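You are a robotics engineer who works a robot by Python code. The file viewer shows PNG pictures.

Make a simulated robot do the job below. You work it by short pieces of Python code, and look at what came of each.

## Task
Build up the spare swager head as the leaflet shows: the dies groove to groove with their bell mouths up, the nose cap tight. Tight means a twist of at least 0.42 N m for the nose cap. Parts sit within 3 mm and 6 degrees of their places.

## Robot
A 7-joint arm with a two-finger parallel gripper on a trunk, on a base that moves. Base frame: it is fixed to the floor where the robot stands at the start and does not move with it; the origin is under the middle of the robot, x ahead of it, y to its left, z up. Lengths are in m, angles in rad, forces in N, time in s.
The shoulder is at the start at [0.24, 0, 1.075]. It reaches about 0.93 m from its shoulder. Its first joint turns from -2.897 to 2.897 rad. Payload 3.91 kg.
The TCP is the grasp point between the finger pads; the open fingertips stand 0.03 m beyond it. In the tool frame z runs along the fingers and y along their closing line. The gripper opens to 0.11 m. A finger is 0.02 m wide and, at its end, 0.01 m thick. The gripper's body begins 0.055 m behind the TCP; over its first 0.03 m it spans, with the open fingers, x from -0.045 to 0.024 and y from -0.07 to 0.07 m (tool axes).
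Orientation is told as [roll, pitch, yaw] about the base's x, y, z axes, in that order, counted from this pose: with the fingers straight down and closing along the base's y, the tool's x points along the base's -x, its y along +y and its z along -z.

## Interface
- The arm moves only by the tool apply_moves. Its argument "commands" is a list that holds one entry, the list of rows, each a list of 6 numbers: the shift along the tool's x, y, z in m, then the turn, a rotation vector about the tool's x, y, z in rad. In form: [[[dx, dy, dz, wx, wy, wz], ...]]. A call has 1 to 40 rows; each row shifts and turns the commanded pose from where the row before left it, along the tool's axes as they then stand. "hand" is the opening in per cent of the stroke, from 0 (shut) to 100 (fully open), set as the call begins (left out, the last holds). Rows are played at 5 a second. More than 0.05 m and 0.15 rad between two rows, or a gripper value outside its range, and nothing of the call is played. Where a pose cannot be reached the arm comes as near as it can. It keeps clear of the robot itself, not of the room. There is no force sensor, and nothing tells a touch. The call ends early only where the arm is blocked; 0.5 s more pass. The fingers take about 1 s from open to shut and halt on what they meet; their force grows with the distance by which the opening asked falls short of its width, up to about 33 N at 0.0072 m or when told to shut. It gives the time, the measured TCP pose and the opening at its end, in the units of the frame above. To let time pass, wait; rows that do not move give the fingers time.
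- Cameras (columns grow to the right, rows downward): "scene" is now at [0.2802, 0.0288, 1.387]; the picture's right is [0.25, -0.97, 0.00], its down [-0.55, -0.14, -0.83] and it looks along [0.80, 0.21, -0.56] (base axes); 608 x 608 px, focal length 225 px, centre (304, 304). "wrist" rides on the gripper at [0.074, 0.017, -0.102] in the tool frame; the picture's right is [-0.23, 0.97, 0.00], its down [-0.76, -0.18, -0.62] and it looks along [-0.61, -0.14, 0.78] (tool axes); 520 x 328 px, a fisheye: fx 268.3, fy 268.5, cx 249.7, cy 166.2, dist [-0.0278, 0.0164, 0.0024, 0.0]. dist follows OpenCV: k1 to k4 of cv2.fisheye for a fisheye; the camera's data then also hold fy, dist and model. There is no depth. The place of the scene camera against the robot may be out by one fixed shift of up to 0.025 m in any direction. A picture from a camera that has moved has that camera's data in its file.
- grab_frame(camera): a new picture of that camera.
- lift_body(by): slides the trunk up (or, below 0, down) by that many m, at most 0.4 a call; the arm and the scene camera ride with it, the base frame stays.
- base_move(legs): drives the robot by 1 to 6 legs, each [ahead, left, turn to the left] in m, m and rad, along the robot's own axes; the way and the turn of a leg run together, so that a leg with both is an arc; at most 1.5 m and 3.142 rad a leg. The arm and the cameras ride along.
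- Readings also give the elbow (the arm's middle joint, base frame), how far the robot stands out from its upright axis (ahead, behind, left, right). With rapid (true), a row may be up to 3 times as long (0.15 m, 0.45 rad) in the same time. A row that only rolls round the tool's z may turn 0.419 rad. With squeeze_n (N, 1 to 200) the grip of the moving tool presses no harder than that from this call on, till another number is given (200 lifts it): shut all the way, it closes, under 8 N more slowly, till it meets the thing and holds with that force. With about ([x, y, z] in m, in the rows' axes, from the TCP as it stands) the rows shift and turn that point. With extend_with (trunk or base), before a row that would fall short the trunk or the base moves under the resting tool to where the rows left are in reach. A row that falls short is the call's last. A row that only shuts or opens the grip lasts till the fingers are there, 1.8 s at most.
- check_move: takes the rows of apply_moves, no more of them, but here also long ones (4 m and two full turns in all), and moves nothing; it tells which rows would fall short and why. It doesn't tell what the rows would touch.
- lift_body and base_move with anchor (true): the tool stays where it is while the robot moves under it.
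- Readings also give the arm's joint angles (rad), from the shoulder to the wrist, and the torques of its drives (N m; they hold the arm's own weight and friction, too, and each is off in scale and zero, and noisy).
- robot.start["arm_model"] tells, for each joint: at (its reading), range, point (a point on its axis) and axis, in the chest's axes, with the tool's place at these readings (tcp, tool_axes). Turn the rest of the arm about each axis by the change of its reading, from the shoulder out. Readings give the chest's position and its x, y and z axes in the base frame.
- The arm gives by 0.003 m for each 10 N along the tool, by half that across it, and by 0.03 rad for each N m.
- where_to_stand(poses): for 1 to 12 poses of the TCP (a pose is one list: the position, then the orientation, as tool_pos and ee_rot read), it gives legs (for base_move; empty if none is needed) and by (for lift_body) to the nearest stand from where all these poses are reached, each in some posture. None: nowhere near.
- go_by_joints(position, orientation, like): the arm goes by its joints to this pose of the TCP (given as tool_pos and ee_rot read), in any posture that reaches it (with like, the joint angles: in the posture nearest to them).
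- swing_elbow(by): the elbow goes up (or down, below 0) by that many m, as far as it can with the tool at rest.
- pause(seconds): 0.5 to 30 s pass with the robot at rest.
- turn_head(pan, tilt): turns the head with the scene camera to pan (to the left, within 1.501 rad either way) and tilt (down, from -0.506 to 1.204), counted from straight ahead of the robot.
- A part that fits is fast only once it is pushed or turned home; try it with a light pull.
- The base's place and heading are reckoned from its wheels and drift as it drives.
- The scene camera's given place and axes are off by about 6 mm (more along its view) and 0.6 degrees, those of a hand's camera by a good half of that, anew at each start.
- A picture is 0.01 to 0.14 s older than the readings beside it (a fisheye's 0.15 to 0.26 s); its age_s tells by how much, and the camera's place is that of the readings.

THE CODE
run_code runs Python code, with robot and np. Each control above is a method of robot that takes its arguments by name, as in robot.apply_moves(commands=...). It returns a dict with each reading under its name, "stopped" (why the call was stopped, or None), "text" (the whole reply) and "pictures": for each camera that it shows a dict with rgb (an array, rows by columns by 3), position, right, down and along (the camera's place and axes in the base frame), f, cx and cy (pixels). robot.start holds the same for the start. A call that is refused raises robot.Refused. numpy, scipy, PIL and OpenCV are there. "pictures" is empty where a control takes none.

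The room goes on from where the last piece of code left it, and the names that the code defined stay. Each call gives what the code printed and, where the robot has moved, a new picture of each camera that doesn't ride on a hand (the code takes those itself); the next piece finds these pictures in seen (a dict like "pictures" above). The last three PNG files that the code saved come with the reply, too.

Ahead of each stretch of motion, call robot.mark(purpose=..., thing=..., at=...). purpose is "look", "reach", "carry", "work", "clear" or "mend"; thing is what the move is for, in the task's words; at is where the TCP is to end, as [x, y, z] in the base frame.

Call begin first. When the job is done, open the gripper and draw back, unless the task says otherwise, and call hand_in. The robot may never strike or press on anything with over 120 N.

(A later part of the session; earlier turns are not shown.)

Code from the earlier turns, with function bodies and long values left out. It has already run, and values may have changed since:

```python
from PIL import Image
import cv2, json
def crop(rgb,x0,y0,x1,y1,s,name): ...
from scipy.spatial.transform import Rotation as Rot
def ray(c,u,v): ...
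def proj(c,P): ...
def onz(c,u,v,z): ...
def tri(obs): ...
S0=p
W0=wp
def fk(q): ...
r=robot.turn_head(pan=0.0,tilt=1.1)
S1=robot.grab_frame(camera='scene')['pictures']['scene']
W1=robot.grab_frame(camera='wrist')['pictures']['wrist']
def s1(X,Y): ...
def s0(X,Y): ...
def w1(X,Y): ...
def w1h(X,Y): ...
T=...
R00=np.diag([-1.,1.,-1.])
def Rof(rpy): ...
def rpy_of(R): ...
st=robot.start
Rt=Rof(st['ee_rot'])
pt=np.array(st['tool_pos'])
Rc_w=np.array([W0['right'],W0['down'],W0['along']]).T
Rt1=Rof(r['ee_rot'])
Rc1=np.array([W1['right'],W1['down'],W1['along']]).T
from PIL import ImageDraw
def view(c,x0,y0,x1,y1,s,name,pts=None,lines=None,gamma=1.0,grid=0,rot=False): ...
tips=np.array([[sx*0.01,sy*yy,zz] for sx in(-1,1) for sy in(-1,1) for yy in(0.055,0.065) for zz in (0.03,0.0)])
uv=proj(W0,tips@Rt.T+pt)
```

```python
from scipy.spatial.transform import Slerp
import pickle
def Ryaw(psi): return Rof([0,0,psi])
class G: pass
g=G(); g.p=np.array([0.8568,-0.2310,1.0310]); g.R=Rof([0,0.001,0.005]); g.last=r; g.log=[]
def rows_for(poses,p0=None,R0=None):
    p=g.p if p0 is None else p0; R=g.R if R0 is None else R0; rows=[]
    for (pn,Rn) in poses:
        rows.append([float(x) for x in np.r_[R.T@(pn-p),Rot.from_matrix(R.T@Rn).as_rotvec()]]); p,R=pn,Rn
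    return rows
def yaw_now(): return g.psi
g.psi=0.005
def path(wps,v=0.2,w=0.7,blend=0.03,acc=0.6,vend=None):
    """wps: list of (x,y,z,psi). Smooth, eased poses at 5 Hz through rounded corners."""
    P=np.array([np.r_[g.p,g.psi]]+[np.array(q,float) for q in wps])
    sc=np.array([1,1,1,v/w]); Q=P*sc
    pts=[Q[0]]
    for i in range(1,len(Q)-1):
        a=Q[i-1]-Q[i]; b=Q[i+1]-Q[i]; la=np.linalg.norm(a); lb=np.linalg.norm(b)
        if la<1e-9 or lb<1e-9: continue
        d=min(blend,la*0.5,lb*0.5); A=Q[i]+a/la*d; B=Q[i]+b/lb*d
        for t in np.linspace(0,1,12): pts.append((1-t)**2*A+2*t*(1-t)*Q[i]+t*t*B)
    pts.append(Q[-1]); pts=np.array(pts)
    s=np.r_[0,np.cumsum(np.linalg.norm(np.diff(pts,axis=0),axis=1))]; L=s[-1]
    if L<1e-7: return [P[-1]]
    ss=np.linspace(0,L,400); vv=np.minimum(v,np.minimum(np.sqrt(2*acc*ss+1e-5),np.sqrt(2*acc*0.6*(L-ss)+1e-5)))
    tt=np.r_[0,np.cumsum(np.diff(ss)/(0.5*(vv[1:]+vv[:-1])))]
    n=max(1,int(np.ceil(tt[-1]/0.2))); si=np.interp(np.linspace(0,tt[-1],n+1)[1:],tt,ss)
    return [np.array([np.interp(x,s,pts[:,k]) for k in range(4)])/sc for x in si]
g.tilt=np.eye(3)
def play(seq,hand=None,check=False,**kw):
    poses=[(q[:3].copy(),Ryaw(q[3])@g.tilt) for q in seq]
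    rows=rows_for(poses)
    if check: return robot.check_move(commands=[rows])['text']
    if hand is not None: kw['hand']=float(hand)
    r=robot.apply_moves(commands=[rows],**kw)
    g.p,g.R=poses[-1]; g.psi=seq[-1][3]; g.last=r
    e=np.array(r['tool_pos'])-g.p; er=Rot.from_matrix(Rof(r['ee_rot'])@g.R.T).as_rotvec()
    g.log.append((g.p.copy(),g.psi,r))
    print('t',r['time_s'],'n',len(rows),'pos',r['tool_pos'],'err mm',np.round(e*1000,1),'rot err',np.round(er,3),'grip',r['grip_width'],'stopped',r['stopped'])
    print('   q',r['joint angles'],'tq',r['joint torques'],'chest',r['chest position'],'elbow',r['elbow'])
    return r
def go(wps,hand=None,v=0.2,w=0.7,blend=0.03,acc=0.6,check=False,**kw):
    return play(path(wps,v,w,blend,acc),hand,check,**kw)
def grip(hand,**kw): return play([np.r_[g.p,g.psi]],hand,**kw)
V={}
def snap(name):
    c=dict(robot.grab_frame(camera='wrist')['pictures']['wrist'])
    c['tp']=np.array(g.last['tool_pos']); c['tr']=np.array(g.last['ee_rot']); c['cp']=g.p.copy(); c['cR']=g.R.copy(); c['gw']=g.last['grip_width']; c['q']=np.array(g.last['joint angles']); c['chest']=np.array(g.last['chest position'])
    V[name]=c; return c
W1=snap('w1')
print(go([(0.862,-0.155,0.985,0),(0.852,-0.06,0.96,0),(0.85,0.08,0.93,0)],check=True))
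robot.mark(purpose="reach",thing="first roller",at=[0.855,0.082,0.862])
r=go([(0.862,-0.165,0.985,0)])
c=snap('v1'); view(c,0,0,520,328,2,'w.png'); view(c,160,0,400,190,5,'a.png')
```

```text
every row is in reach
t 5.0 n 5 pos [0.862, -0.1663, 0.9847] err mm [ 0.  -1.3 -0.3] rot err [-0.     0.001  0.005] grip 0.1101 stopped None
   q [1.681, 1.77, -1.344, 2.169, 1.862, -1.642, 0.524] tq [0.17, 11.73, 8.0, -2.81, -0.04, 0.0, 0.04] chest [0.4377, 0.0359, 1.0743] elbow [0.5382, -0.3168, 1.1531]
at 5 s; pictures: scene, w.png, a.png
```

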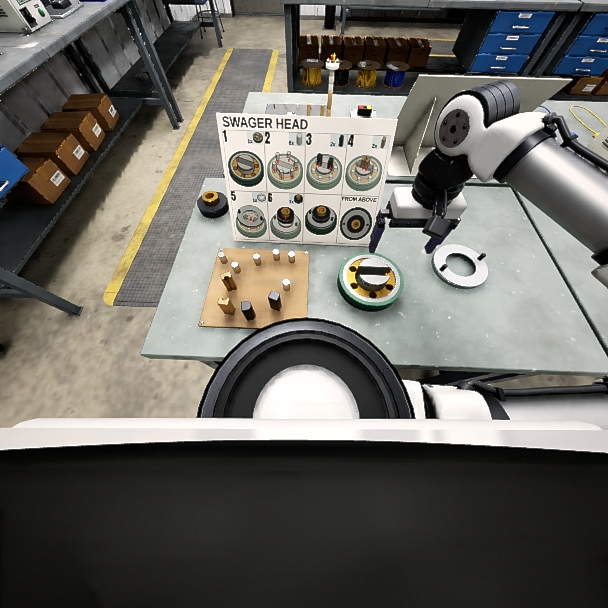

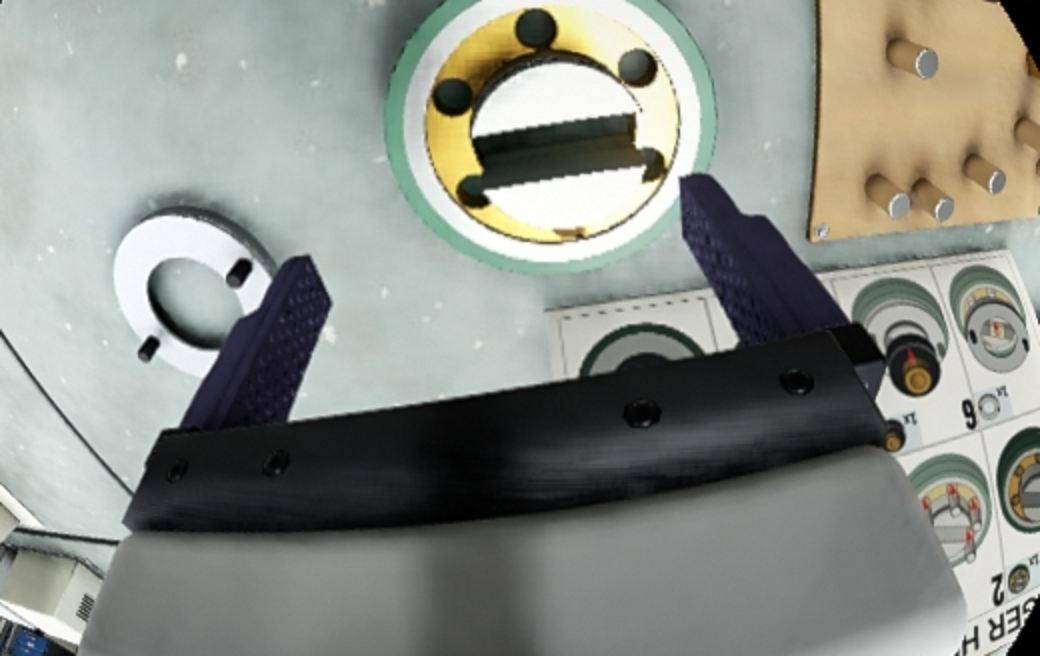

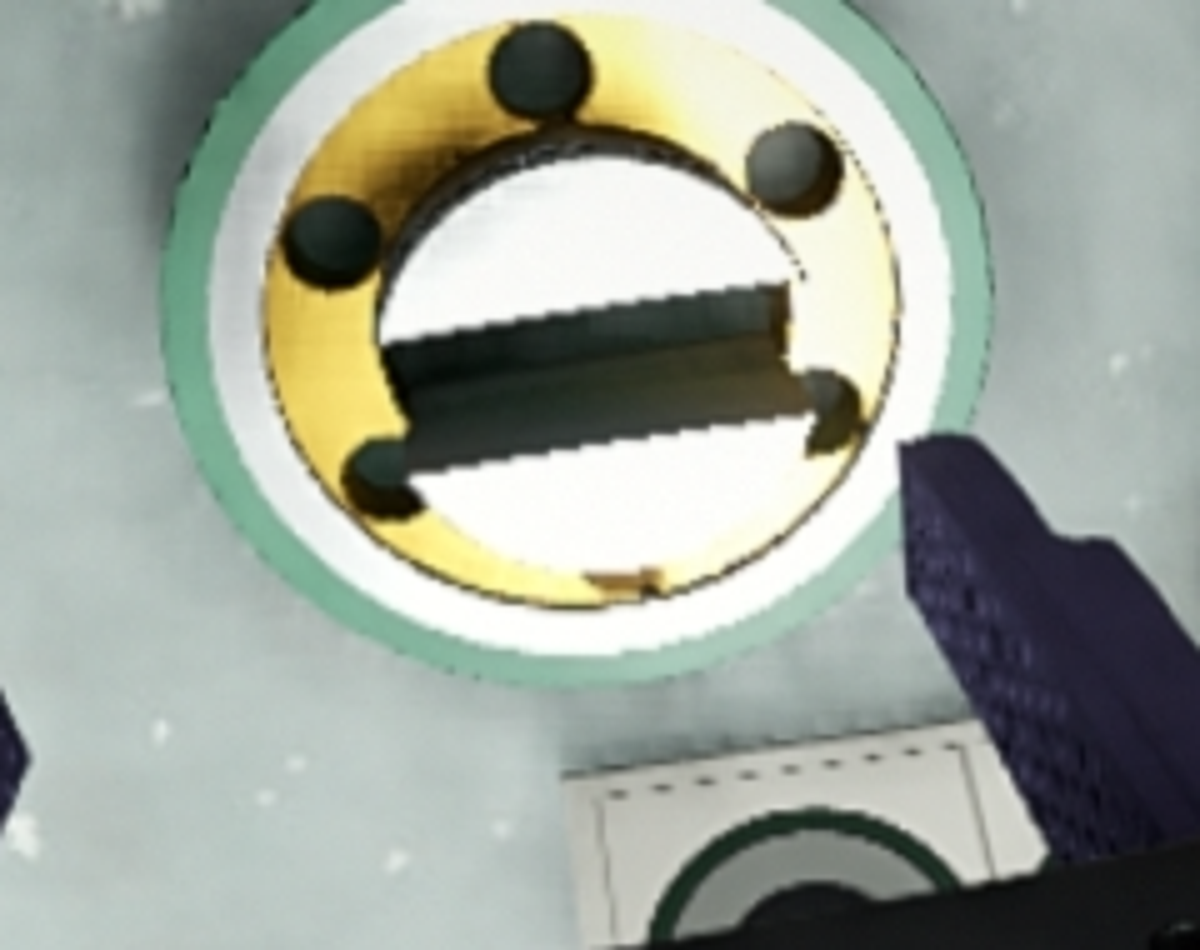

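```python
c2=robot.grab_frame(camera='wrist')['pictures']['wrist']
a=cv2.cvtColor(V['v1']['rgb'],cv2.COLOR_RGB2GRAY).astype(np.float32)[:150,170:340]; b=cv2.cvtColor(c2['rgb'],cv2.COLOR_RGB2GRAY).astype(np.float32)[:150,170:340]
print('shift',cv2.phaseCorrelate(a,b),np.abs(a-b).mean(),c2['position'],V['v1']['position'],c2['age_s'])
snap('v1')
r=go([(0.858,-0.075,0.945,0)])
import time
time.sleep(0.3)
c=snap('v2'); view(c,0,0,520,328,2,'w.png')
r=go([(0.850,0.045,0.925,0)],hand=60)
time.sleep(0.3)
c=snap('v3'); view(c,0,0,520,328,2,'a.png')
```

```text
shift ((-0.038886558111897784, 0.018964252770203416), 0.9747308535399261) 12.485294 [ 0.7872 -0.148   1.0845] [ 0.7872 -0.148   1.0845] 0.206
t 6.3 n 5 pos [0.8568, -0.0748, 0.9425] err mm [-1.2  0.2 -2.5] rot err [-0.002  0.001  0.005] grip 0.1101 stopped None
   q [1.539, 1.775, -1.417, 2.339, 1.822, -1.538, 0.812] tq [0.63, 10.49, 7.51, -2.64, -0.06, 0.02, 0.01] chest [0.4376, 0.036, 1.0723] elbow [0.5864, -0.3107, 1.1506]
t 7.9 n 6 pos [0.8509, 0.0436, 0.9242] err mm [ 0.9 -1.4 -0.8] rot err [-0.002  0.    -0.006] grip 0.0661 stopped None
   q [1.222, 1.81, -1.473, 2.428, 1.799, -1.454, 1.215] tq [-0.06, 10.46, 7.01, -2.38, 0.04, 0.02, -0.07] chest [0.4383, 0.0362, 1.0753] elbow [0.6912, -0.2779, 1.1619]
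at 8 s; pictures: scene, w.png, a.png
```

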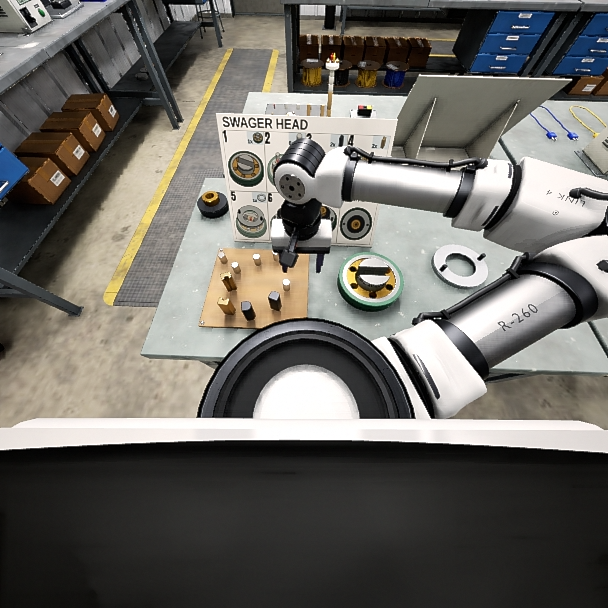

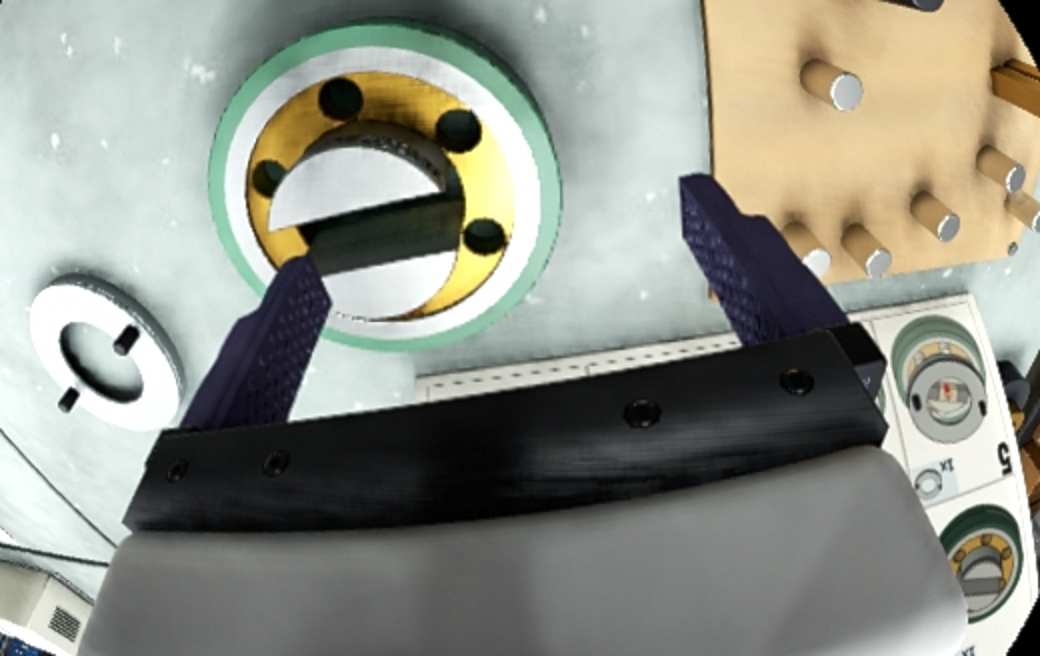

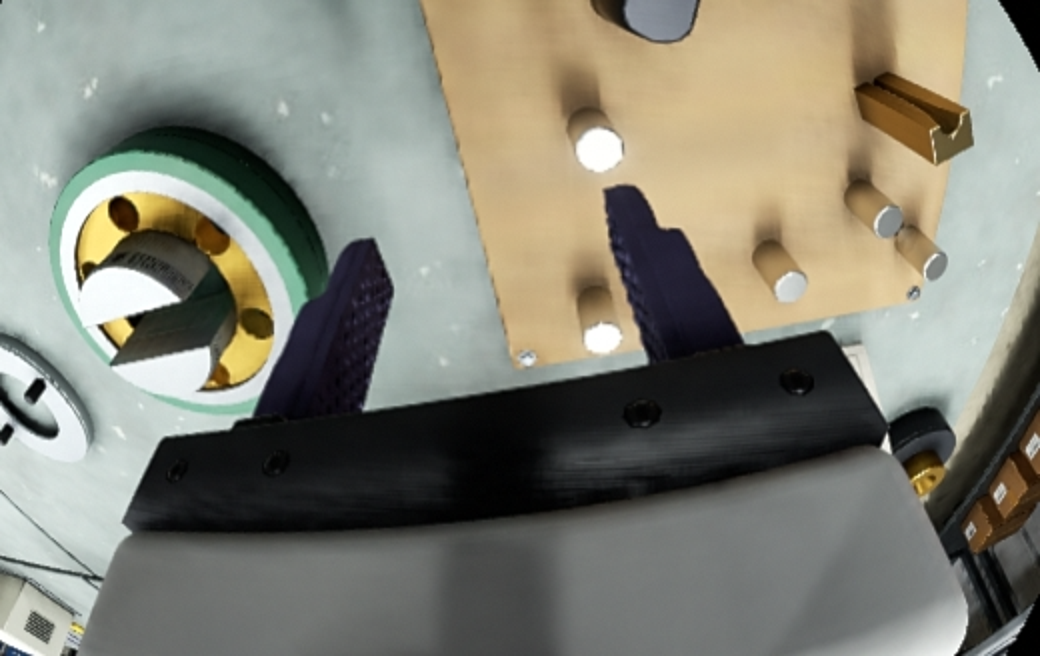

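```python
from scipy.optimize import least_squares
c2=robot.grab_frame(camera='wrist')['pictures']['wrist']
a=cv2.cvtColor(V['v3']['rgb'],cv2.COLOR_RGB2GRAY).astype(np.float32)[:90,170:440]; b=cv2.cvtColor(c2['rgb'],cv2.COLOR_RGB2GRAY).astype(np.float32)[:90,170:440]
print('shift',cv2.phaseCorrelate(a,b))
for k,c in V.items():
    Rc=np.array([c['right'],c['down'],c['along']]).T
    print(k,c['cR'].T@(c['position']-c['cp']),c['cR'].T@(c['tp']-c['cp']),(c['cR'].T@Rc).T.round(4).tolist(), c['tr'])
# nominal mount
Rm0=np.array([[-0.2274,0.9739,0.0],[-0.7617,-0.1779,-0.6230],[-0.6067,-0.1417,0.7821]]).T
U,_,Vt=np.linalg.svd(Rm0); Rm0=U@Vt; tm0=np.array([0.074,0.0168,-0.1018])
for k,c in V.items():
    Rc=np.array([c['right'],c['down'],c['along']]).T
    pf,Rf,_=fk(c['q'])
    print(k,'rot cam',Rot.from_matrix(Rc@Rm0.T@c['cR'].T).as_rotvec(),'rot tool',Rot.from_matrix(Rof(c['tr'])@c['cR'].T).as_rotvec(),'fk',Rot.from_matrix(Ryaw(0.0044)@R00.T@Rf@c['cR'].T).as_rotvec(), Rot.from_euler('z',0.0044).apply(pf)+[0.4378,0.036,1.0742]-c['cp'])
c=V['v3']; view(c,160,80,400,220,5,'a.png',gamma=0.6)
view(V['v2'],95,0,295,185,6,'b.png',gamma=0.8)
view(V['v3'],400,20,520,160,8,'w.png',gamma=0.8)
```

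```text
shift ((-0.013842369432325086, -0.009659010008341795), 0.9859349410916552)
w1 [ 0.0746  0.0161 -0.102 ] [-0.0002  0.0001 -0.0001] [[-0.228, 0.9737, -0.0001], [-0.7609, -0.1783, -0.6239], [-0.6075, -0.1422, 0.7815]] [0.    0.001 0.005]
v1 [ 0.0748  0.017  -0.0995] [ 0.     -0.0013  0.0003] [[-0.224, 0.9746, 0.0007], [-0.7624, -0.1748, -0.623], [-0.607, -0.1401, 0.7823]] [0.    0.001 0.005]
v2 [ 0.0757  0.019  -0.0997] [0.0012 0.0002 0.0025] [[-0.2239, 0.9746, 0.0015], [-0.762, -0.1741, -0.6237], [-0.6077, -0.1408, 0.7817]] [-0.002  0.001  0.005]
v3 [ 0.0728  0.0166 -0.1009] [-0.0009 -0.0014  0.0008] [[-0.2327, 0.9726, 0.0012], [-0.7599, -0.181, -0.6243], [-0.6069, -0.1462, 0.7812]] [-0.002  0.    -0.006]
w1 rot cam [-0.0001 -0.0011 -0.0006] rot tool [0. 0. 0.] fk [-0.0002 -0.0015 -0.0031] [-0.0001 -0.0016 -0.001 ]
v1 rot cam [-0.0007  0.0002  0.0035] rot tool [-0.     0.001  0.005] fk [-0.0013 -0.0003  0.0015] [-0.0001 -0.0013 -0.0012]
v2 rot cam [-0.0017 -0.0005  0.0036] rot tool [-0.002  0.001  0.005] fk [-0.0012 -0.0011  0.0041] [-0.0008  0.0001 -0.0006]
v3 rot cam [-0.0016 -0.0013 -0.0054] rot tool [-0.002  0.    -0.006] fk [-0.0012 -0.0018 -0.0062] [ 0.0009 -0.001  -0.0013]
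at 8 s; pictures: a.png, b.png, w.png
```

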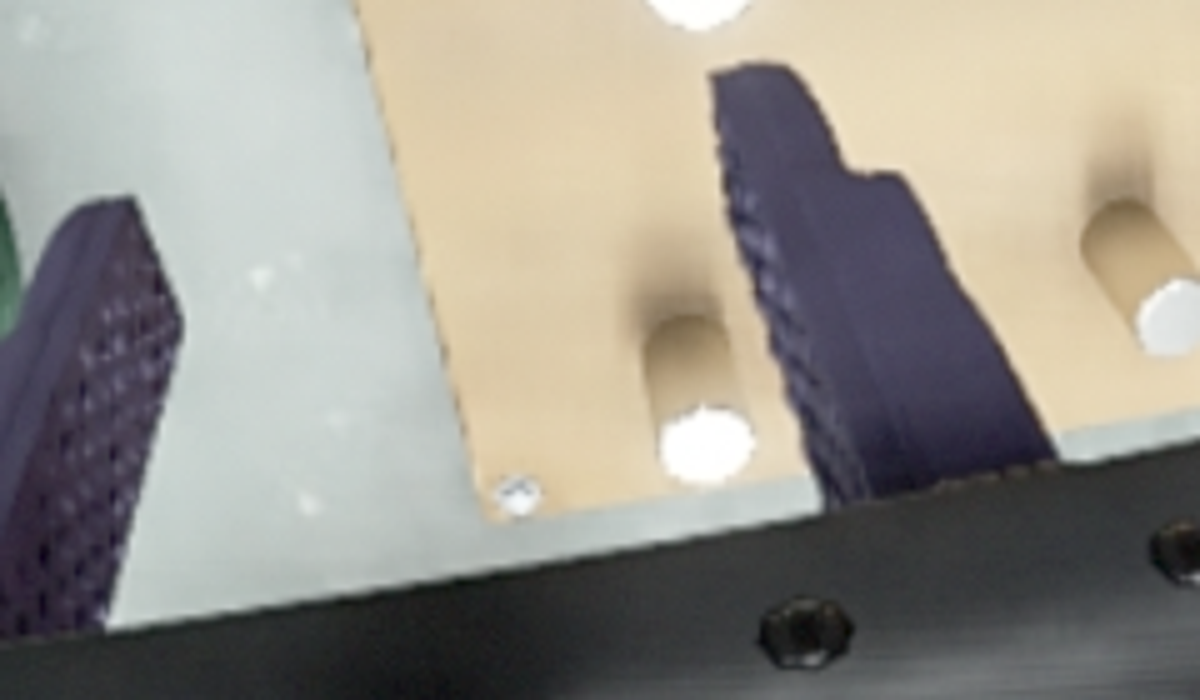

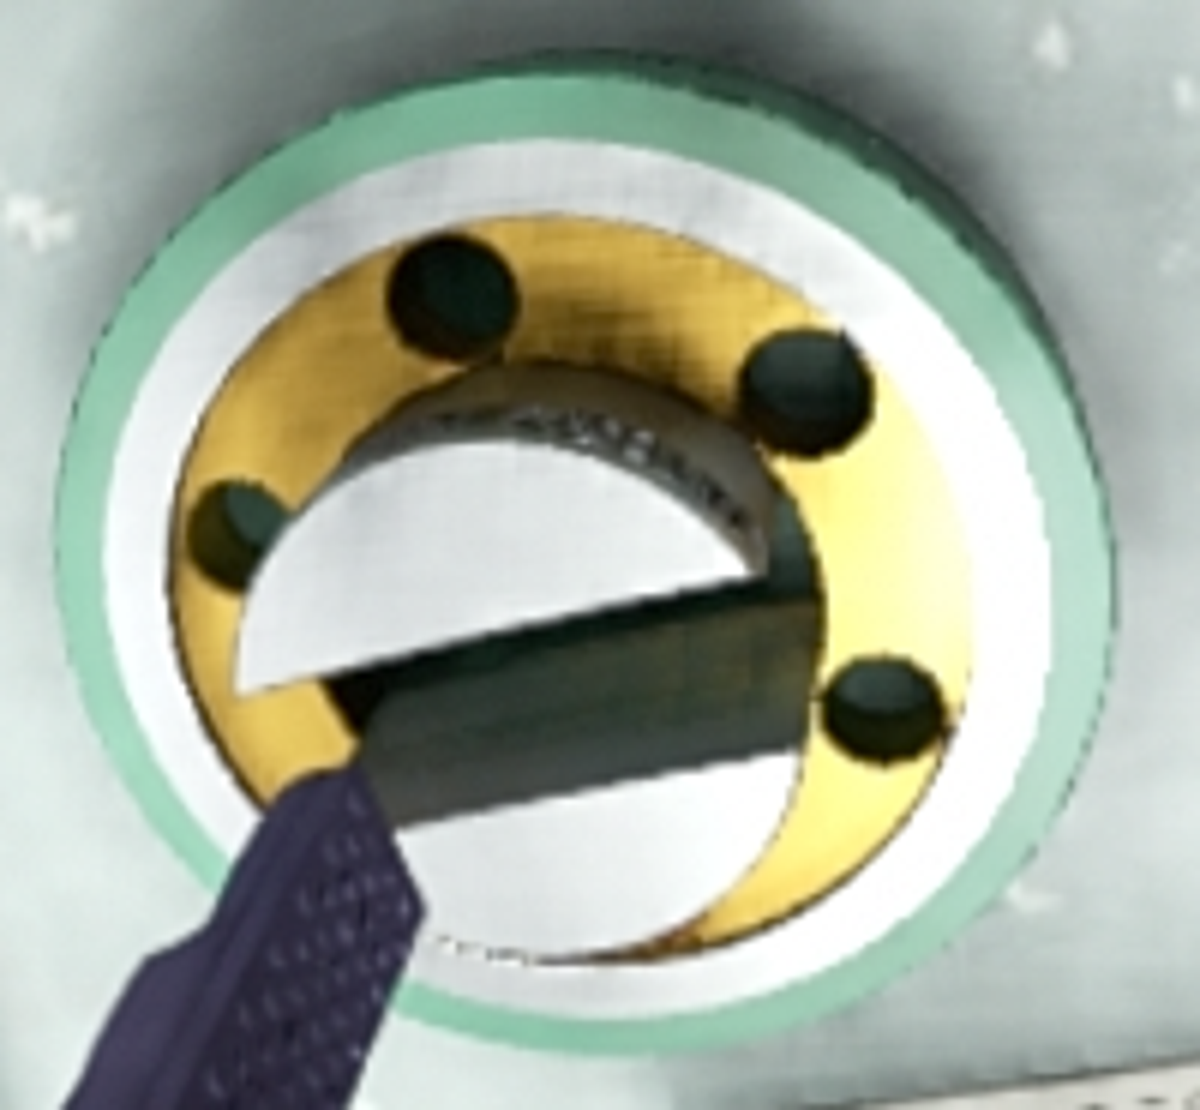

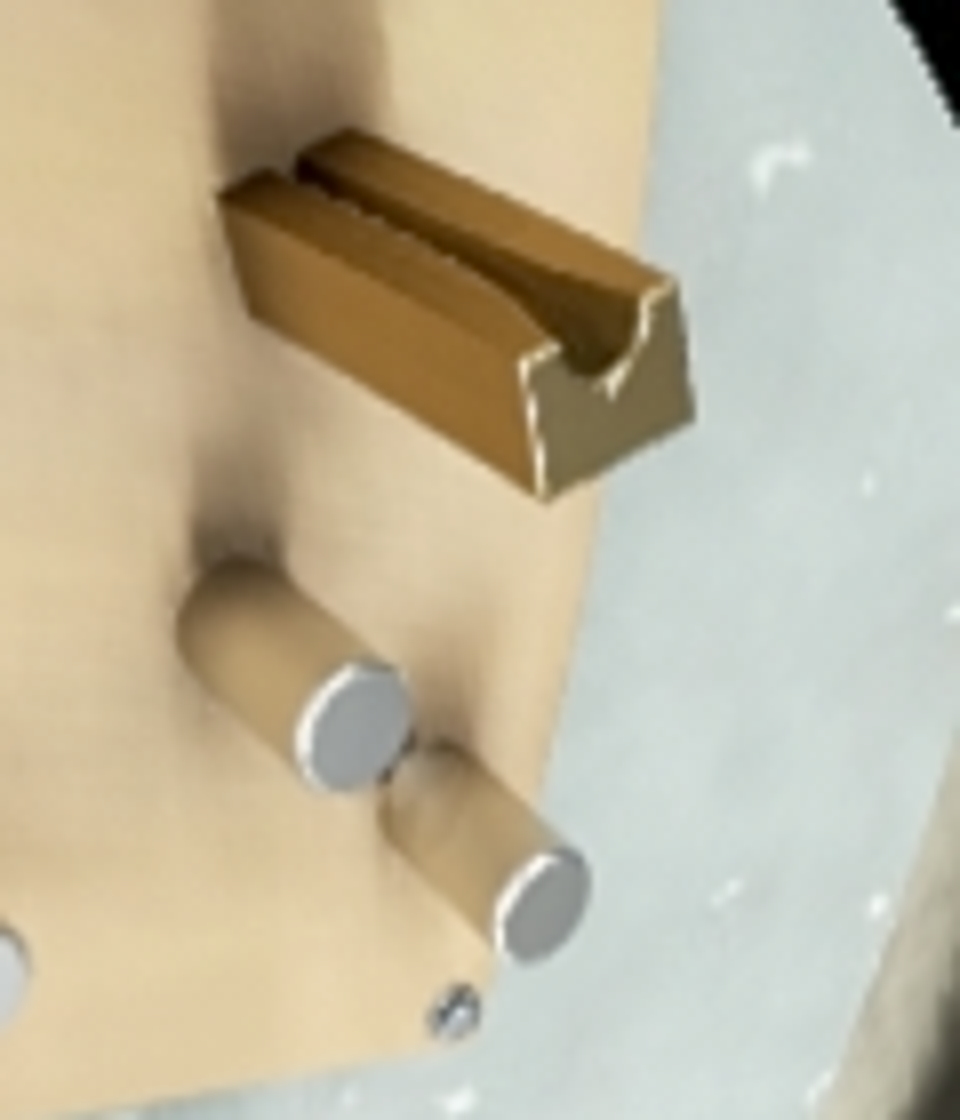

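```python
CH0=np.array([0.4378,0.036,1.0742]); RCH=Rot.from_euler('z',0.0044).as_matrix()
def prior_pose(c):
    Rc=np.array([c['right'],c['down'],c['along']]).T
    Ra=Rc@Rm0.T; Rb=Rof(c['tr']); pf,Rf,_=fk(c['q']); Rf=RCH@Rf
    R=Rot.from_matrix([Ra,Rb,Rf]).mean([2,2,1]).as_matrix()
    pa=np.array(c['position'])-R@tm0; pb=c['tp']
    ch=c.get('ch0',CH0)
    pf=RCH@pf+ch+np.array([0,0.0004,0.0005]); pc=c['tp']-c['chest']+ch
    p=(pa+pb+pf+pc)/4
    return p,R
INTR={k:W0[k] for k in('f','fy','cx','cy','dist','model')}
def mkcam(p,R,m):
    Rm=Rot.from_rotvec(m[3:6]).as_matrix()@Rm0; Rc=R@Rm
    d=dict(INTR); d.update(position=p+R@(tm0+m[:3]),right=Rc[:,0],down=Rc[:,1],along=Rc[:,2])
    if len(m)>6: d['f']=d['f']*(1+m[6]); d['fy']=d['fy']*(1+m[6])
    return d
FING=[((0.01,-0.055,0.03),(154.6,126.8)),((-0.01,-0.055,0.03),(166.3,151.6)),((0.01,0.055,0.03),(339.6,88.8)),((-0.01,0.055,0.03),(341.5,118.1)),
      ((0.01,-0.033,0.03),(160+133/5,80+194/5)),((-0.01,-0.033,0.03),(160+186/5,80+323/5)),((0.01,0.033,0.03),(160+710/5,80+73/5))]
OBS={'w1':dict(hn=(647,12.5),hrn=(573,64.7),hrf=(585.7,149),hln=(725,51),F=(948,55),E=(924,176),D=(960,181),C=(1004,158),sTR=(861,199),ka=(421,287),kb=(299,17),spNL=(735.5,85),spNR=(599.5,98)),
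'v1':dict(hn=(536,28.5),hrn=(453,97),hln=(637.5,68),hrf=(474,191),F=(926,63),E=(898,205),D=(942,209),C=(993,181),sTR=(822,232),ka=(328,334),kb=(181,60)),
'v2':dict(hn=(190+453/3,297/3),hln=(190+806/3,393/3),hlf=(190+885/3,709/3),F=(846,93),E=(817,261),D=(878,263),C=(947,227),B=(1014,179),sTL=(1013,248),kc=(190+1050/3,45/3),kb=(68,43),spNL=(190+764/3,575/3),spNR=(190+236/3,697/3)),
'v3':dict(hn=(123,213),hln=(212,238),hlf=(256,323),F=(599,150),E=(320+707/2.5,160+444/2.5),C=(790,287),B=(800+354/4,40+726/4),A=(800+543/4,40+905/4),sTR=(320+518/2.5,160+495/2.5),sTL=(800+455/4,40+1010/4),kc=(282,108),spNL=(186,301),spNR=(85,328))}
OBS={k:{n:np.array(q)/2 for n,q in d.items()} for k,d in OBS.items()}
for k in V: V[k]['p0'],V[k]['R0']=prior_pose(V[k])
def ba0():
    views=list(OBS); names=sorted({n for d in OBS.values() for n in d if sum(n in e for e in OBS.values())>1})
    X0=[tri([(V[k],*OBS[k][n]) for k in views if n in OBS[k]])[0] for n in names]
    def un(x):
        m=x[:6]; d=x[6:6+6*len(views)].reshape(-1,6); X=x[6+6*len(views):].reshape(-1,3); return m,d,X
    def res(x):
        m,d,X=un(x); out=[m[:3]/0.003,m[3:]/0.006,(d[:,:3]/0.0006).ravel(),(d[:,3:]/0.0012).ravel()]
        c=mkcam(np.zeros(3),np.eye(3),m)
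        out+= [(proj(c,P)-q)/1.0 for P,q in FING]
        for i,k in enumerate(views):
            c=mkcam(V[k]['p0']+d[i,:3],Rot.from_rotvec(d[i,3:]).as_matrix()@V[k]['R0'],m)
            for n,q in OBS[k].items():
                if n in names: out.append((proj(c,X[names.index(n)])-q)/0.4)
        return np.concatenate(out)
    s=least_squares(res,np.r_[np.zeros(6+6*len(views)),np.ravel(X0)],x_scale=1e-3,loss='soft_l1')
    m,d,X=un(s.x); print('m',m,'cost',s.cost); print(d)
    c=mkcam(np.zeros(3),np.eye(3),m); print([np.round(proj(c,P)-q,1).tolist() for P,q in FING])
    for i,k in enumerate(views):
        c=mkcam(V[k]['p0']+d[i,:3],Rot.from_rotvec(d[i,3:]).as_matrix()@V[k]['R0'],m)
        print(k,{n:np.round(proj(c,X[names.index(n)])-q,1).tolist() for n,q in OBS[k].items() if n in names})
    for n,x in zip(names,X): print(n,x)
    return m,dict(zip(views,d)),dict(zip(names,X))
M,DD,XP=ba0()
```

```text
m [-0.002   0.0012 -0.0025 -0.0019 -0.0019 -0.0033] cost 139.09294283227302
[[-0.0003  0.0001  0.0004  0.0001  0.0007  0.0001]
 [ 0.0001  0.0004 -0.0003  0.0012 -0.0002 -0.0004]
 [ 0.001  -0.0037 -0.0001 -0.0006 -0.0002 -0.0002]
 [-0.0005  0.0002  0.0001 -0.0003 -0.0001  0.0004]]
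[[-0.5, -0.1], [0.2, 1.2], [-0.0, -0.9], [-0.0, 0.6], [0.4, -0.7], [0.9, 1.3], [-0.6, -0.5]]
w1 {'hn': [0.1, -0.0], 'hrn': [0.0, 0.1], 'hrf': [-0.1, -0.3], 'hln': [0.1, 0.2], 'F': [0.0, 0.5], 'E': [0.5, -0.5], 'D': [0.1, -0.0], 'C': [-0.1, -0.1], 'sTR': [-0.1, -0.2], 'ka': [-0.1, -0.1], 'kb': [-0.6, -0.0], 'spNL': [0.2, 0.3], 'spNR': [-0.2, -0.0]}
v1 {'hn': [-0.1, -0.0], 'hrn': [-0.0, -0.1], 'hln': [-0.1, 0.2], 'hrf': [0.1, 0.2], 'F': [-0.1, 0.0], 'E': [-0.0, -0.1], 'D': [-0.1, 0.1], 'C': [0.7, 0.1], 'sTR': [-0.1, -0.3], 'ka': [0.1, 0.1], 'kb': [1.9, -1.7]}
v2 {'hn': [-0.1, -0.1], 'hln': [0.2, 0.1], 'hlf': [-0.0, -0.1], 'F': [0.1, -0.3], 'E': [-0.7, 1.2], 'D': [-0.0, -0.0], 'C': [-0.2, 0.4], 'B': [0.0, 0.0], 'sTL': [-0.0, -0.1], 'kc': [-0.0, -0.2], 'kb': [-0.1, 42.8], 'spNL': [-0.1, -0.0], 'spNR': [0.3, -0.2]}
v3 {'hn': [0.2, 0.1], 'hln': [-0.3, -1.0], 'hlf': [0.0, 0.1], 'F': [-0.0, 0.0], 'E': [0.2, -0.1], 'C': [-0.1, -0.4], 'B': [-0.0, -0.0], 'sTR': [0.2, 0.6], 'sTL': [0.0, 0.0], 'kc': [0.1, 0.2], 'spNL': [-0.0, -0.2], 'spNR': [-0.2, 0.3]}
B [0.9059 0.2263 0.8344]
C [0.9334 0.1698 0.8351]
D [0.9538 0.1228 0.8301]
E [0.9429 0.0741 0.8355]
F [0.8511 0.0841 0.8365]
hlf [ 0.8997 -0.0925  0.8288]
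hln [ 0.8479 -0.0914  0.8278]
hn [ 0.82   -0.1363  0.8272]
hrf [ 0.8987 -0.1852  0.8253]
hrn [ 0.8463 -0.1834  0.8213]
ka [ 0.9958 -0.3234  0.7897]
kb [ 0.7732 -0.3515  0.7659]
kc [ 0.8088 -0.0465  0.796 ]
sTL [0.9764 0.2804 0.8106]
sTR [0.973  0.0329 0.8068]
spNL [ 0.8618 -0.0987  0.8582]
spNR [ 0.8593 -0.1765  0.8581]
at 8 s; pictures: none, as the robot has not moved
```

```python
del OBS['v2']['kb']; del OBS['v1']['kb']
M,DD,XP=ba0()
def cam(k,m=None):
    m=M if m is None else m; d=DD.get(k,np.zeros(6))
    c=mkcam(V[k]['p0']+d[:3],Rot.from_rotvec(d[3:]).as_matrix()@V[k]['R0'],m); c['rgb']=V[k]['rgb']; return c
def ortho(c,z,xr,yr,res=0.0005):
    xs=np.arange(xr[1],xr[0],-res); ys=np.arange(yr[1],yr[0],-res)
    Xg,Yg=np.meshgrid(xs,ys,indexing='ij'); P=np.stack([Xg,Yg,np.full_like(Xg,z)],-1)
    uv=proj(c,P)-0.5
    return cv2.remap(c['rgb'],uv[...,0].astype(np.float32),uv[...,1].astype(np.float32),cv2.INTER_CUBIC)
ims=[ortho(cam(k),0.826,(0.77,0.98),(-0.245,-0.035),0.00035) for k in ('w1','v1','v2','v3')]
Image.fromarray(np.vstack([np.hstack(ims[:2]),np.hstack(ims[2:])])).save('a.png')
```

```text
m [-0.0021  0.0012 -0.0025 -0.0019 -0.0018 -0.0031] cost 23.763400814660013
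[[-0.0003  0.0001  0.0001  0.0004  0.0004  0.0002]
 [ 0.0001  0.0002  0.0001  0.0003 -0.0001  0.    ]
 [ 0.0009 -0.0037 -0.0002 -0.0003 -0.0001 -0.0007]
 [-0.0005  0.0002  0.     -0.0002 -0.0001  0.0003]]
[[-0.5, -0.1], [0.2, 1.2], [-0.0, -0.9], [-0.0, 0.6], [0.4, -0.6], [0.9, 1.3], [-0.6, -0.5]]
w1 {'hn': [-0.0, -0.1], 'hrn': [0.0, 0.2], 'hrf': [-0.1, -0.2], 'hln': [0.0, 0.1], 'F': [0.1, 0.5], 'E': [0.5, -0.5], 'D': [0.1, -0.0], 'C': [-0.0, -0.1], 'sTR': [-0.2, -0.2], 'ka': [-0.0, -0.1], 'spNL': [0.1, 0.3], 'spNR': [-0.2, -0.1]}
v1 {'hn': [0.1, -0.1], 'hrn': [-0.0, -0.1], 'hln': [0.0, 0.1], 'hrf': [0.1, 0.2], 'F': [-0.2, 0.1], 'E': [-0.0, -0.1], 'D': [-0.1, 0.1], 'C': [0.7, 0.2], 'sTR': [-0.1, -0.3], 'ka': [0.0, 0.1]}
v2 {'hn': [-0.1, 0.0], 'hln': [0.1, 0.2], 'hlf': [-0.0, -0.1], 'F': [0.1, -0.3], 'E': [-0.6, 1.2], 'D': [-0.0, -0.1], 'C': [-0.2, 0.3], 'B': [-0.0, -0.0], 'sTL': [-0.0, -0.1], 'kc': [-0.0, -0.2], 'spNL': [-0.1, 0.0], 'spNR': [0.3, -0.1]}
v3 {'hn': [0.2, 0.2], 'hln': [-0.3, -1.0], 'hlf': [0.0, 0.1], 'F': [-0.0, 0.0], 'E': [0.2, -0.1], 'C': [-0.1, -0.5], 'B': [0.0, 0.0], 'sTR': [0.1, 0.6], 'sTL': [0.0, 0.1], 'kc': [0.1, 0.2], 'spNL': [-0.0, -0.2], 'spNR': [-0.2, 0.3]}
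B [0.9062 0.2266 0.8341]
C [0.9335 0.1699 0.8349]
D [0.9538 0.1227 0.8301]
E [0.943  0.0742 0.8353]
F [0.8511 0.0842 0.8363]
hlf [ 0.8996 -0.0925  0.8287]
hln [ 0.8479 -0.0915  0.8276]
hn [ 0.82   -0.1364  0.827 ]
hrf [ 0.898  -0.1853  0.8271]
hrn [ 0.846  -0.1835  0.8232]
ka [ 0.994  -0.3222  0.7928]
kc [ 0.8087 -0.0465  0.7959]
sTL [0.9769 0.2809 0.8102]
sTR [0.9731 0.0329 0.8066]
spNL [ 0.8617 -0.0987  0.8581]
spNR [ 0.8592 -0.1764  0.858 ]
at 8 s; pictures: a.png
```

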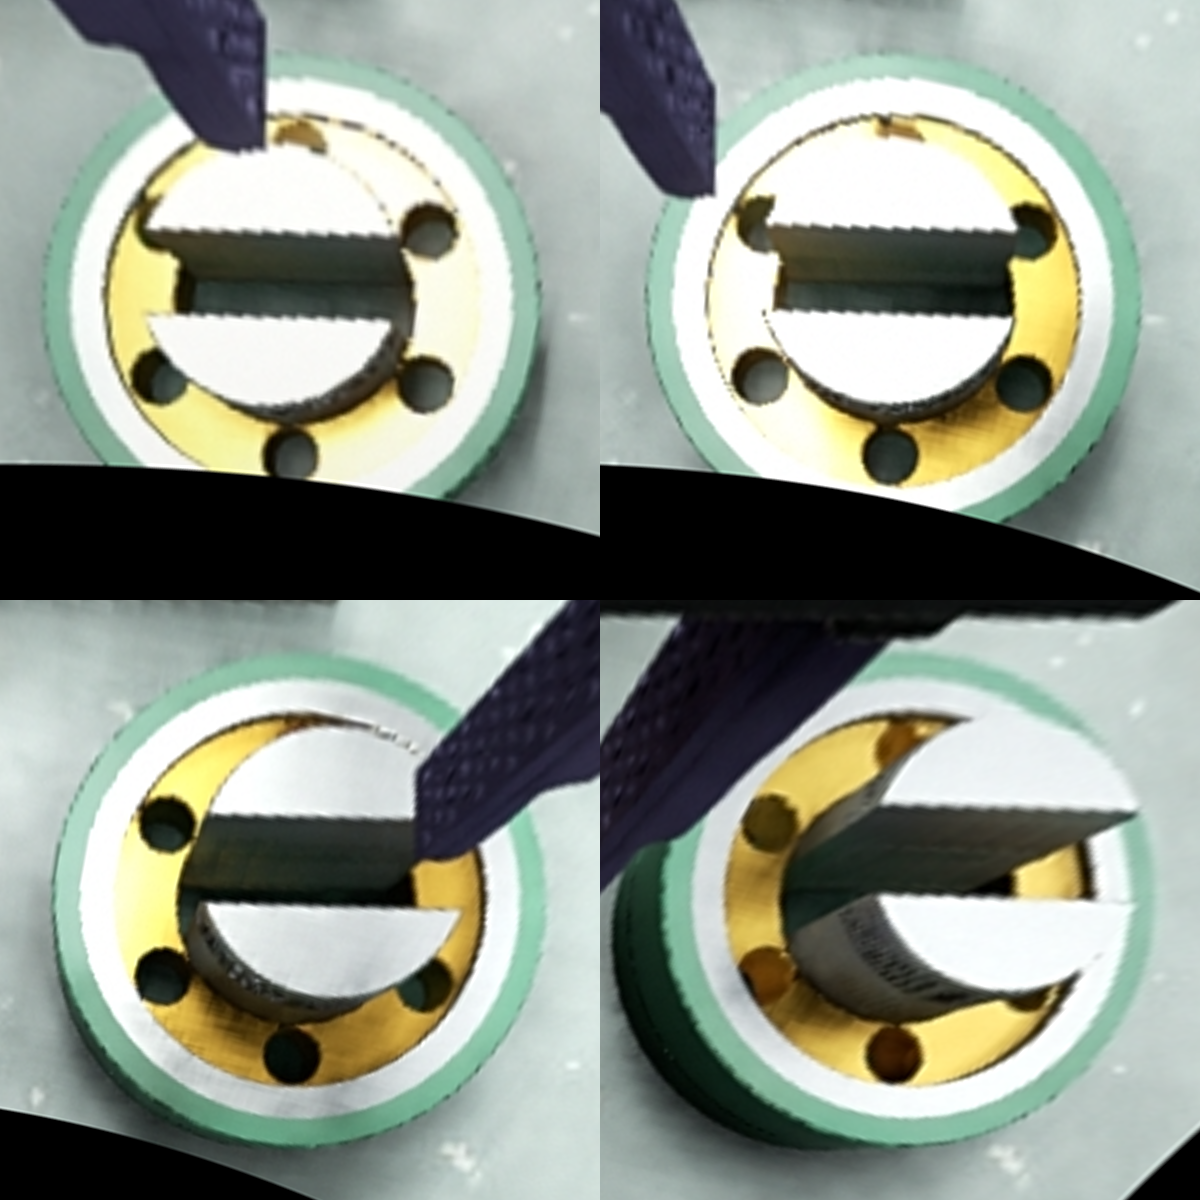

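```python
r=robot.pause(seconds=0.5); print(r['text']); g.last=r
c2=snap('v3b')
a=cv2.cvtColor(V['v3']['rgb'],cv2.COLOR_RGB2GRAY).astype(np.float32)[:90,170:440]; b=cv2.cvtColor(c2['rgb'],cv2.COLOR_RGB2GRAY).astype(np.float32)[:90,170:440]
print('shift',cv2.phaseCorrelate(a,b),[V[k]['age_s'] for k in V],c2['position'],V['v3']['position'])
```

```text
time_s: 8.4
tool_pos: [0.851, 0.0434, 0.9243]
ee_rot: [-0.001, 0.0, -0.006]
grip_width: 0.0661
joint angles: [1.223, 1.808, -1.473, 2.428, 1.799, -1.454, 1.213]
joint torques: [0.33, 10.18, 7.09, -2.34, 0.01, -0.14, -0.03]
elbow: [0.6901, -0.2793, 1.1616]
trunk travel left (down, up): [-0.59, 0.093]
robot x, y, heading: [0.2973, 0.0349, 0.005]
stands out: [0.6, 0.34, 0.34, 0.384]
chest position: [0.4383, 0.0363, 1.0753]
chest axes: [[1.0, 0.0045, 0.0], [-0.0045, 1.0, 0.0], [0.0, 0.0, 1.0]]
head pan, tilt: [-0.002, 1.1]
shift ((-1.1926879571229563, -0.33673459663340566), 0.9435386207172409) [0.198, 0.206, 0.2, 0.194, 0.202] [0.7772 0.0613 1.026 ] [0.7772 0.0616 1.0259]
at 8 s; pictures: scene
```

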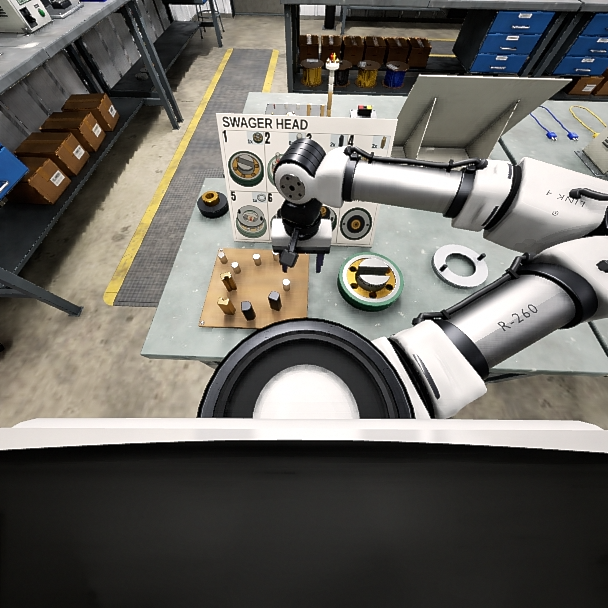

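```python
from scipy.ndimage import map_coordinates, gaussian_filter
V['v3b']['p0'],V['v3b']['R0']=prior_pose(V['v3b']); DD['v3b']=np.zeros(6)
LAG={'v1':np.array([0.005,0.066,-0.046]),'v2':np.array([-0.004,0.09,-0.04]),'v3':np.array([-0.008,0.12,-0.02])}
def gripmask(c,gw,m=None):
    """True where the picture is blocked by the gripper"""
    cc=mkcam(np.zeros(3),np.eye(3),M); mk=np.zeros((328,520),np.uint8)
    cv2.fillPoly(mk,[np.array([(55,262),(78,210),(250,183),(432,156),(450,215),(490,300),(490,328),(35,328)],np.int32)],1)
    for s in(-1,1):
        for (z0,z1,t,xx) in((0.031,0.005,0.011,0.011),(0.009,-0.06,0.019,0.013)):
            P=np.array([[x,s*(gw/2+y),z] for x in(-xx,xx) for y in(-0.001,t) for z in(z0,z1)])
            cv2.fillConvexPoly(mk,cv2.convexHull(np.round(proj(cc,P)).astype(np.int32)),1)
    mk=cv2.dilate(mk,np.ones((5,5),np.uint8)); mk[:3]=1; mk[-3:]=1; mk[:,:3]=1; mk[:,-3:]=1
    return mk>0
def circ(x,y,z,r,a): return np.stack([x+r*np.cos(a),y+r*np.sin(a),z+0*a],-1)
def hidden_cyl(P,o,x,y,r,z0,z1):
    h=np.zeros(len(P),bool)
    for z in np.linspace(z0,z1,14):
        t=(z-P[:,2])/(o[2]-P[:,2]); Q=P+(o-P)*t[:,None]
        h|=(t>0.003)&(np.hypot(Q[:,0]-x,Q[:,1]-y)<r)
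    return h
PAR=dict(hx=0.8727,hy=-0.1384,zc=0.827,zr=0.830,zs=0.858,rs=0.041,ri=0.064,ro=0.077,rh=0.086,rp=0.0527,rhole=0.0098,ah=-0.03,asl=-0.03,ws=0.013,zt=0.835,rr=0.008)
for n in 'BCDEF': PAR[n+'x'],PAR[n+'y']=onz(cam('v2'),*OBS['v2'][n],0.835)[:2]
PAR['Ax'],PAR['Ay']=onz(cam('v3'),*OBS['v3']['A'],0.835)[:2]
def curves(P):
    C={}; a=np.linspace(0,2*np.pi,72,endpoint=False); a2=np.linspace(0,2*np.pi,24,endpoint=False); e=1e-3
    def cc(n,x,y,z,r,a): C[n]=(circ(x,y,z,r,a),circ(x,y,z,r,a+e))
    hx,hy=P['hx'],P['hy']
    cc('ro',hx,hy,P['zr'],P['ro'],a); cc('ri',hx,hy,P['zr'],P['ri'],a)
    for i in range(6):
        t=P['ah']+i*np.pi/3; cc('h%d'%i,hx+P['rp']*np.cos(t),hy+P['rp']*np.sin(t),P['zc'],P['rhole'],a2)
    aa=np.r_[np.linspace(-1.1,1.1,20),np.pi+np.linspace(-1.1,1.1,20)]+P['asl']; cc('sp',hx,hy,P['zs'],P['rs'],aa)
    ex=np.array([np.cos(P['asl']),np.sin(P['asl']),0]); ey=np.array([-ex[1],ex[0],0]); t=np.linspace(-0.034,0.034,20)[:,None]
    for s in(-1,1):
        L=np.array([hx,hy,P['zs']])+s*P['ws']*ex+t*ey; C['sl%d'%s]=(L,L+ey*1e-4)
    for n in 'ABCDEF': cc('r'+n,P[n+'x'],P[n+'y'],P['zt'],P['rr'],a2)
    return C
def find_edges(c,A,B,ok,rad=2.0,thr=12):
    if 'sm' not in c: c['sm']=gaussian_filter(c['rgb'].astype(float),(0.6,0.6,0))
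    u=proj(c,A); t=proj(c,B)-u; t/=np.linalg.norm(t,axis=1)[:,None]+1e-12; n=np.stack([-t[:,1],t[:,0]],1)
    ok=ok&(u[:,0]>4)&(u[:,0]<c['rgb'].shape[1]-4)&(u[:,1]>4)&(u[:,1]<c['rgb'].shape[0]-4)
    if 'mask' in c:
        ui=np.clip(u.astype(int),0,[519,327]); ok=ok&~c['mask'][ui[:,1],ui[:,0]]
    s=np.arange(-rad-0.5,rad+0.51,0.25); prof=0
    for dt in(-0.7,0,0.7):
        q=u[:,None,:]+s[None,:,None]*n[:,None,:]+dt*t[:,None,:]-0.5
        prof=prof+np.stack([map_coordinates(c['sm'][...,j],[q[...,1],q[...,0]],order=1,mode='nearest') for j in range(3)],-1)/3
    gr=np.linalg.norm(prof[:,4:]-prof[:,:-4],axis=2); sc=s[2:-2]; j=gr.argmax(1); gm=gr.max(1)
    ok=ok&(j>0)&(j<len(sc)-1)&(gm>thr)
    wgt=np.clip(gr-0.7*gm[:,None],0,None)*(np.abs(np.arange(len(sc))[None]-j[:,None])<=4); off=(wgt*sc).sum(1)/(wgt.sum(1)+1e-9)
    return np.where(ok)[0],(u+off[:,None]*n),n
SKIP={}
def vis(n,A,c,P):
    o=c['position']; ok=np.ones(len(A),bool)
    if n[0]=='h' or n in('ro','ri'): ok&=~hidden_cyl(A,o,P['hx'],P['hy'],P['rs']+0.002,P['zc'],P['zs']+0.001)
    if n=='ri':   # only the near side, where the race's rim hides the cage
        ok&=((A[:,:2]-[P['hx'],P['hy']])*(o[:2]-A[:,:2])).sum(1)>0
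    return ok
def posecov(k):
    W=np.eye(3)/0.0007
    if k in LAG:
        d=LAG[k]/np.linalg.norm(LAG[k]); W=(np.eye(3)-np.outer(d,d))/0.001+np.outer(d,d)/0.004
    return W
def fullba(views,free,curvef=None,visf=None,iters=3,rad=2.0,fitm=True,pts=True,verbose=True):
    global M
    curvef=curvef or curves; visf=visf or vis
    names=[n for n in XP if n[0] in 'sk' and n[:2]!='sp'] if pts else []
    for it in range(iters):
        C=curvef(PAR); E={}
        for k in views:
            c=cam(k); c['mask']=gripmask(c,V[k]['gw']); E[k]={}
            if 'xmask' in V[k]: c['mask']|=V[k]['xmask']
            for n,(A,B) in C.items():
                if n in SKIP.get(k,()): continue
                i,q,nn=find_edges(c,A,B,visf(n,A,c,PAR),rad)
                if len(i)>=5: E[k][n]=(i,q[i],nn[i])
        nv=len(views)
        def un(x):
            P=dict(PAR); P.update(zip(free,x[6+6*nv:])); return (x[:6] if fitm else M),x[6:6+6*nv].reshape(-1,6),P,x[6+6*nv+len(free):].reshape(-1,3)
        def res(x,rep=False):
            m,d,P,X=un(x); C=curvef(P); out=[x[:3]/0.003,x[3:6]/0.006]
            c=mkcam(np.zeros(3),np.eye(3),m); out+=[(proj(c,Q)-q)/1.0 for Q,q in FING]
            out.append(np.array([(P[f]-PAR[f])/0.01 for f in free]))
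            for j,k in enumerate(views):
                out+=[posecov(k)@d[j,:3],d[j,3:]/(0.002 if k in LAG else 0.0012)]
                c=mkcam(V[k]['p0']+d[j,:3],Rot.from_rotvec(d[j,3:]).as_matrix()@V[k]['R0'],m); rp={}
                for n,(i,q,nn) in E[k].items():
                    e=((proj(c,C[n][0][i])-q)*nn).sum(1); rp[n]=(len(i),round(float(np.median(np.abs(e))),2))
                    e=e/0.35; out.append(np.sign(e)*np.sqrt(np.log1p(e*e))*0.6)
                for n,q in OBS.get(k,{}).items():
                    if n in names: out.append((proj(c,X[names.index(n)])-q)/0.5)
                if rep: print(k,d[j]*1000,rp)
            return np.concatenate(out)
        x0=np.r_[M,np.ravel([DD.get(k,np.zeros(6)) for k in views]),[PAR[f] for f in free],np.ravel([XP[n] for n in names])]
        s=least_squares(res,x0,x_scale=1e-3,max_nfev=15)
        m,d,P,X=un(s.x); M=np.array(m); PAR.update(P); DD.update(zip(views,d)); XP.update(zip(names,X))
    if verbose: res(s.x,True); print('M',M*1000); print({f:round(float(PAR[f]),4) for f in free})
    return E
def overlay(k,box,s,name,curvef=None,gamma=1.0):
    c=cam(k); C=(curvef or curves)(PAR); return view(c,*box,s,name,lines=[proj(c,A) for A,B in C.values()],gamma=gamma)
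t0=time.time()
FREE=[f for f in PAR if f!='rh']
E=fullba(['w1','v1','v2','v3','v3b'],FREE,iters=4,rad=2.5); print(time.time()-t0)
overlay('v2',(95,0,295,185),6,'a.png'); overlay('v3b',(20,50,190,215),6,'b.png'); overlay('v3b',(270,40,490,190),6,'w.png')
```

```text
w1 [ 0.0608  0.0561 -0.2759  0.132  -0.1036  0.0064] {'ro': (49, 0.08), 'h0': (7, 0.24), 'h2': (16, 0.07), 'h3': (13, 0.15), 'h4': (24, 0.12), 'h5': (22, 0.09), 'sp': (29, 0.21), 'sl-1': (20, 0.11), 'sl1': (20, 0.1), 'rC': (24, 0.33), 'rD': (24, 0.36), 'rE': (24, 0.24), 'rF': (24, 0.21)}
v1 [ 0.1129 -1.1464  0.8154  0.0464  0.6465  0.1304] {'ro': (55, 0.17), 'ri': (7, 0.21), 'h1': (9, 0.36), 'h2': (23, 0.12), 'h3': (23, 0.22), 'h4': (23, 0.18), 'h5': (11, 0.21), 'sp': (33, 0.14), 'sl-1': (20, 0.13), 'sl1': (20, 0.14), 'rC': (24, 0.2), 'rD': (24, 0.37), 'rE': (24, 0.14), 'rF': (24, 0.25)}
v2 [ 0.6787 -4.9145  1.1153 -1.7625 -0.2935 -1.8691] {'ro': (64, 0.14), 'ri': (21, 0.41), 'h1': (22, 0.13), 'h2': (24, 0.15), 'h3': (22, 0.19), 'h4': (12, 0.05), 'sp': (35, 0.16), 'sl-1': (20, 0.1), 'sl1': (15, 0.18), 'rB': (23, 0.38), 'rC': (24, 0.24), 'rD': (21, 0.25), 'rF': (24, 0.29)}
v3 [-0.6058 -0.6137  0.7757 -0.5461  0.5045 -0.0588] {'ro': (39, 0.1), 'ri': (23, 0.11), 'h0': (9, 0.16), 'h1': (13, 0.15), 'h2': (23, 0.76), 'h3': (24, 0.08), 'h4': (6, 0.13), 'sp': (38, 0.14), 'sl-1': (20, 0.07), 'sl1': (20, 0.09), 'rA': (24, 0.31), 'rB': (24, 0.23), 'rC': (24, 0.25), 'rE': (16, 0.11), 'rF': (24, 0.37)}
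v3b [-0.0764  0.2924  0.2949  0.5481  0.0542  0.4538] {'ro': (40, 0.06), 'ri': (21, 0.07), 'h0': (8, 0.13), 'h1': (15, 0.21), 'h2': (22, 0.57), 'h3': (24, 0.1), 'h4': (7, 0.21), 'sp': (35, 0.16), 'sl-1': (18, 0.05), 'sl1': (20, 0.06), 'rA': (24, 0.51), 'rB': (24, 0.29), 'rC': (24, 0.31), 'rE': (16, 0.18), 'rF': (24, 0.23)}
M [-2.7492  2.3009 -2.7018  4.6271  2.7988 -1.2059]
{'hx': 0.8726, 'hy': -0.1401, 'zc': 0.8284, 'zr': 0.8328, 'zs': 0.8605, 'rs': 0.0404, 'ri': 0.0643, 'ro': 0.0752, 'rp': 0.0529, 'rhole': 0.01, 'ah': -0.029, 'asl': -0.0288, 'ws': 0.0132, 'zt': 0.8358, 'rr': 0.009, 'Bx': 0.9047, 'By': 0.2234, 'Cx': 0.933, 'Cy': 0.1685, 'Dx': 0.949, 'Dy': 0.1162, 'Ex': 0.9432, 'Ey': 0.0722, 'Fx': 0.8513, 'Fy': 0.0834, 'Ax': 0.9376, 'Ay': 0.2658}
44.03907823562622
at 8 s; pictures: a.png, b.png, w.png
```

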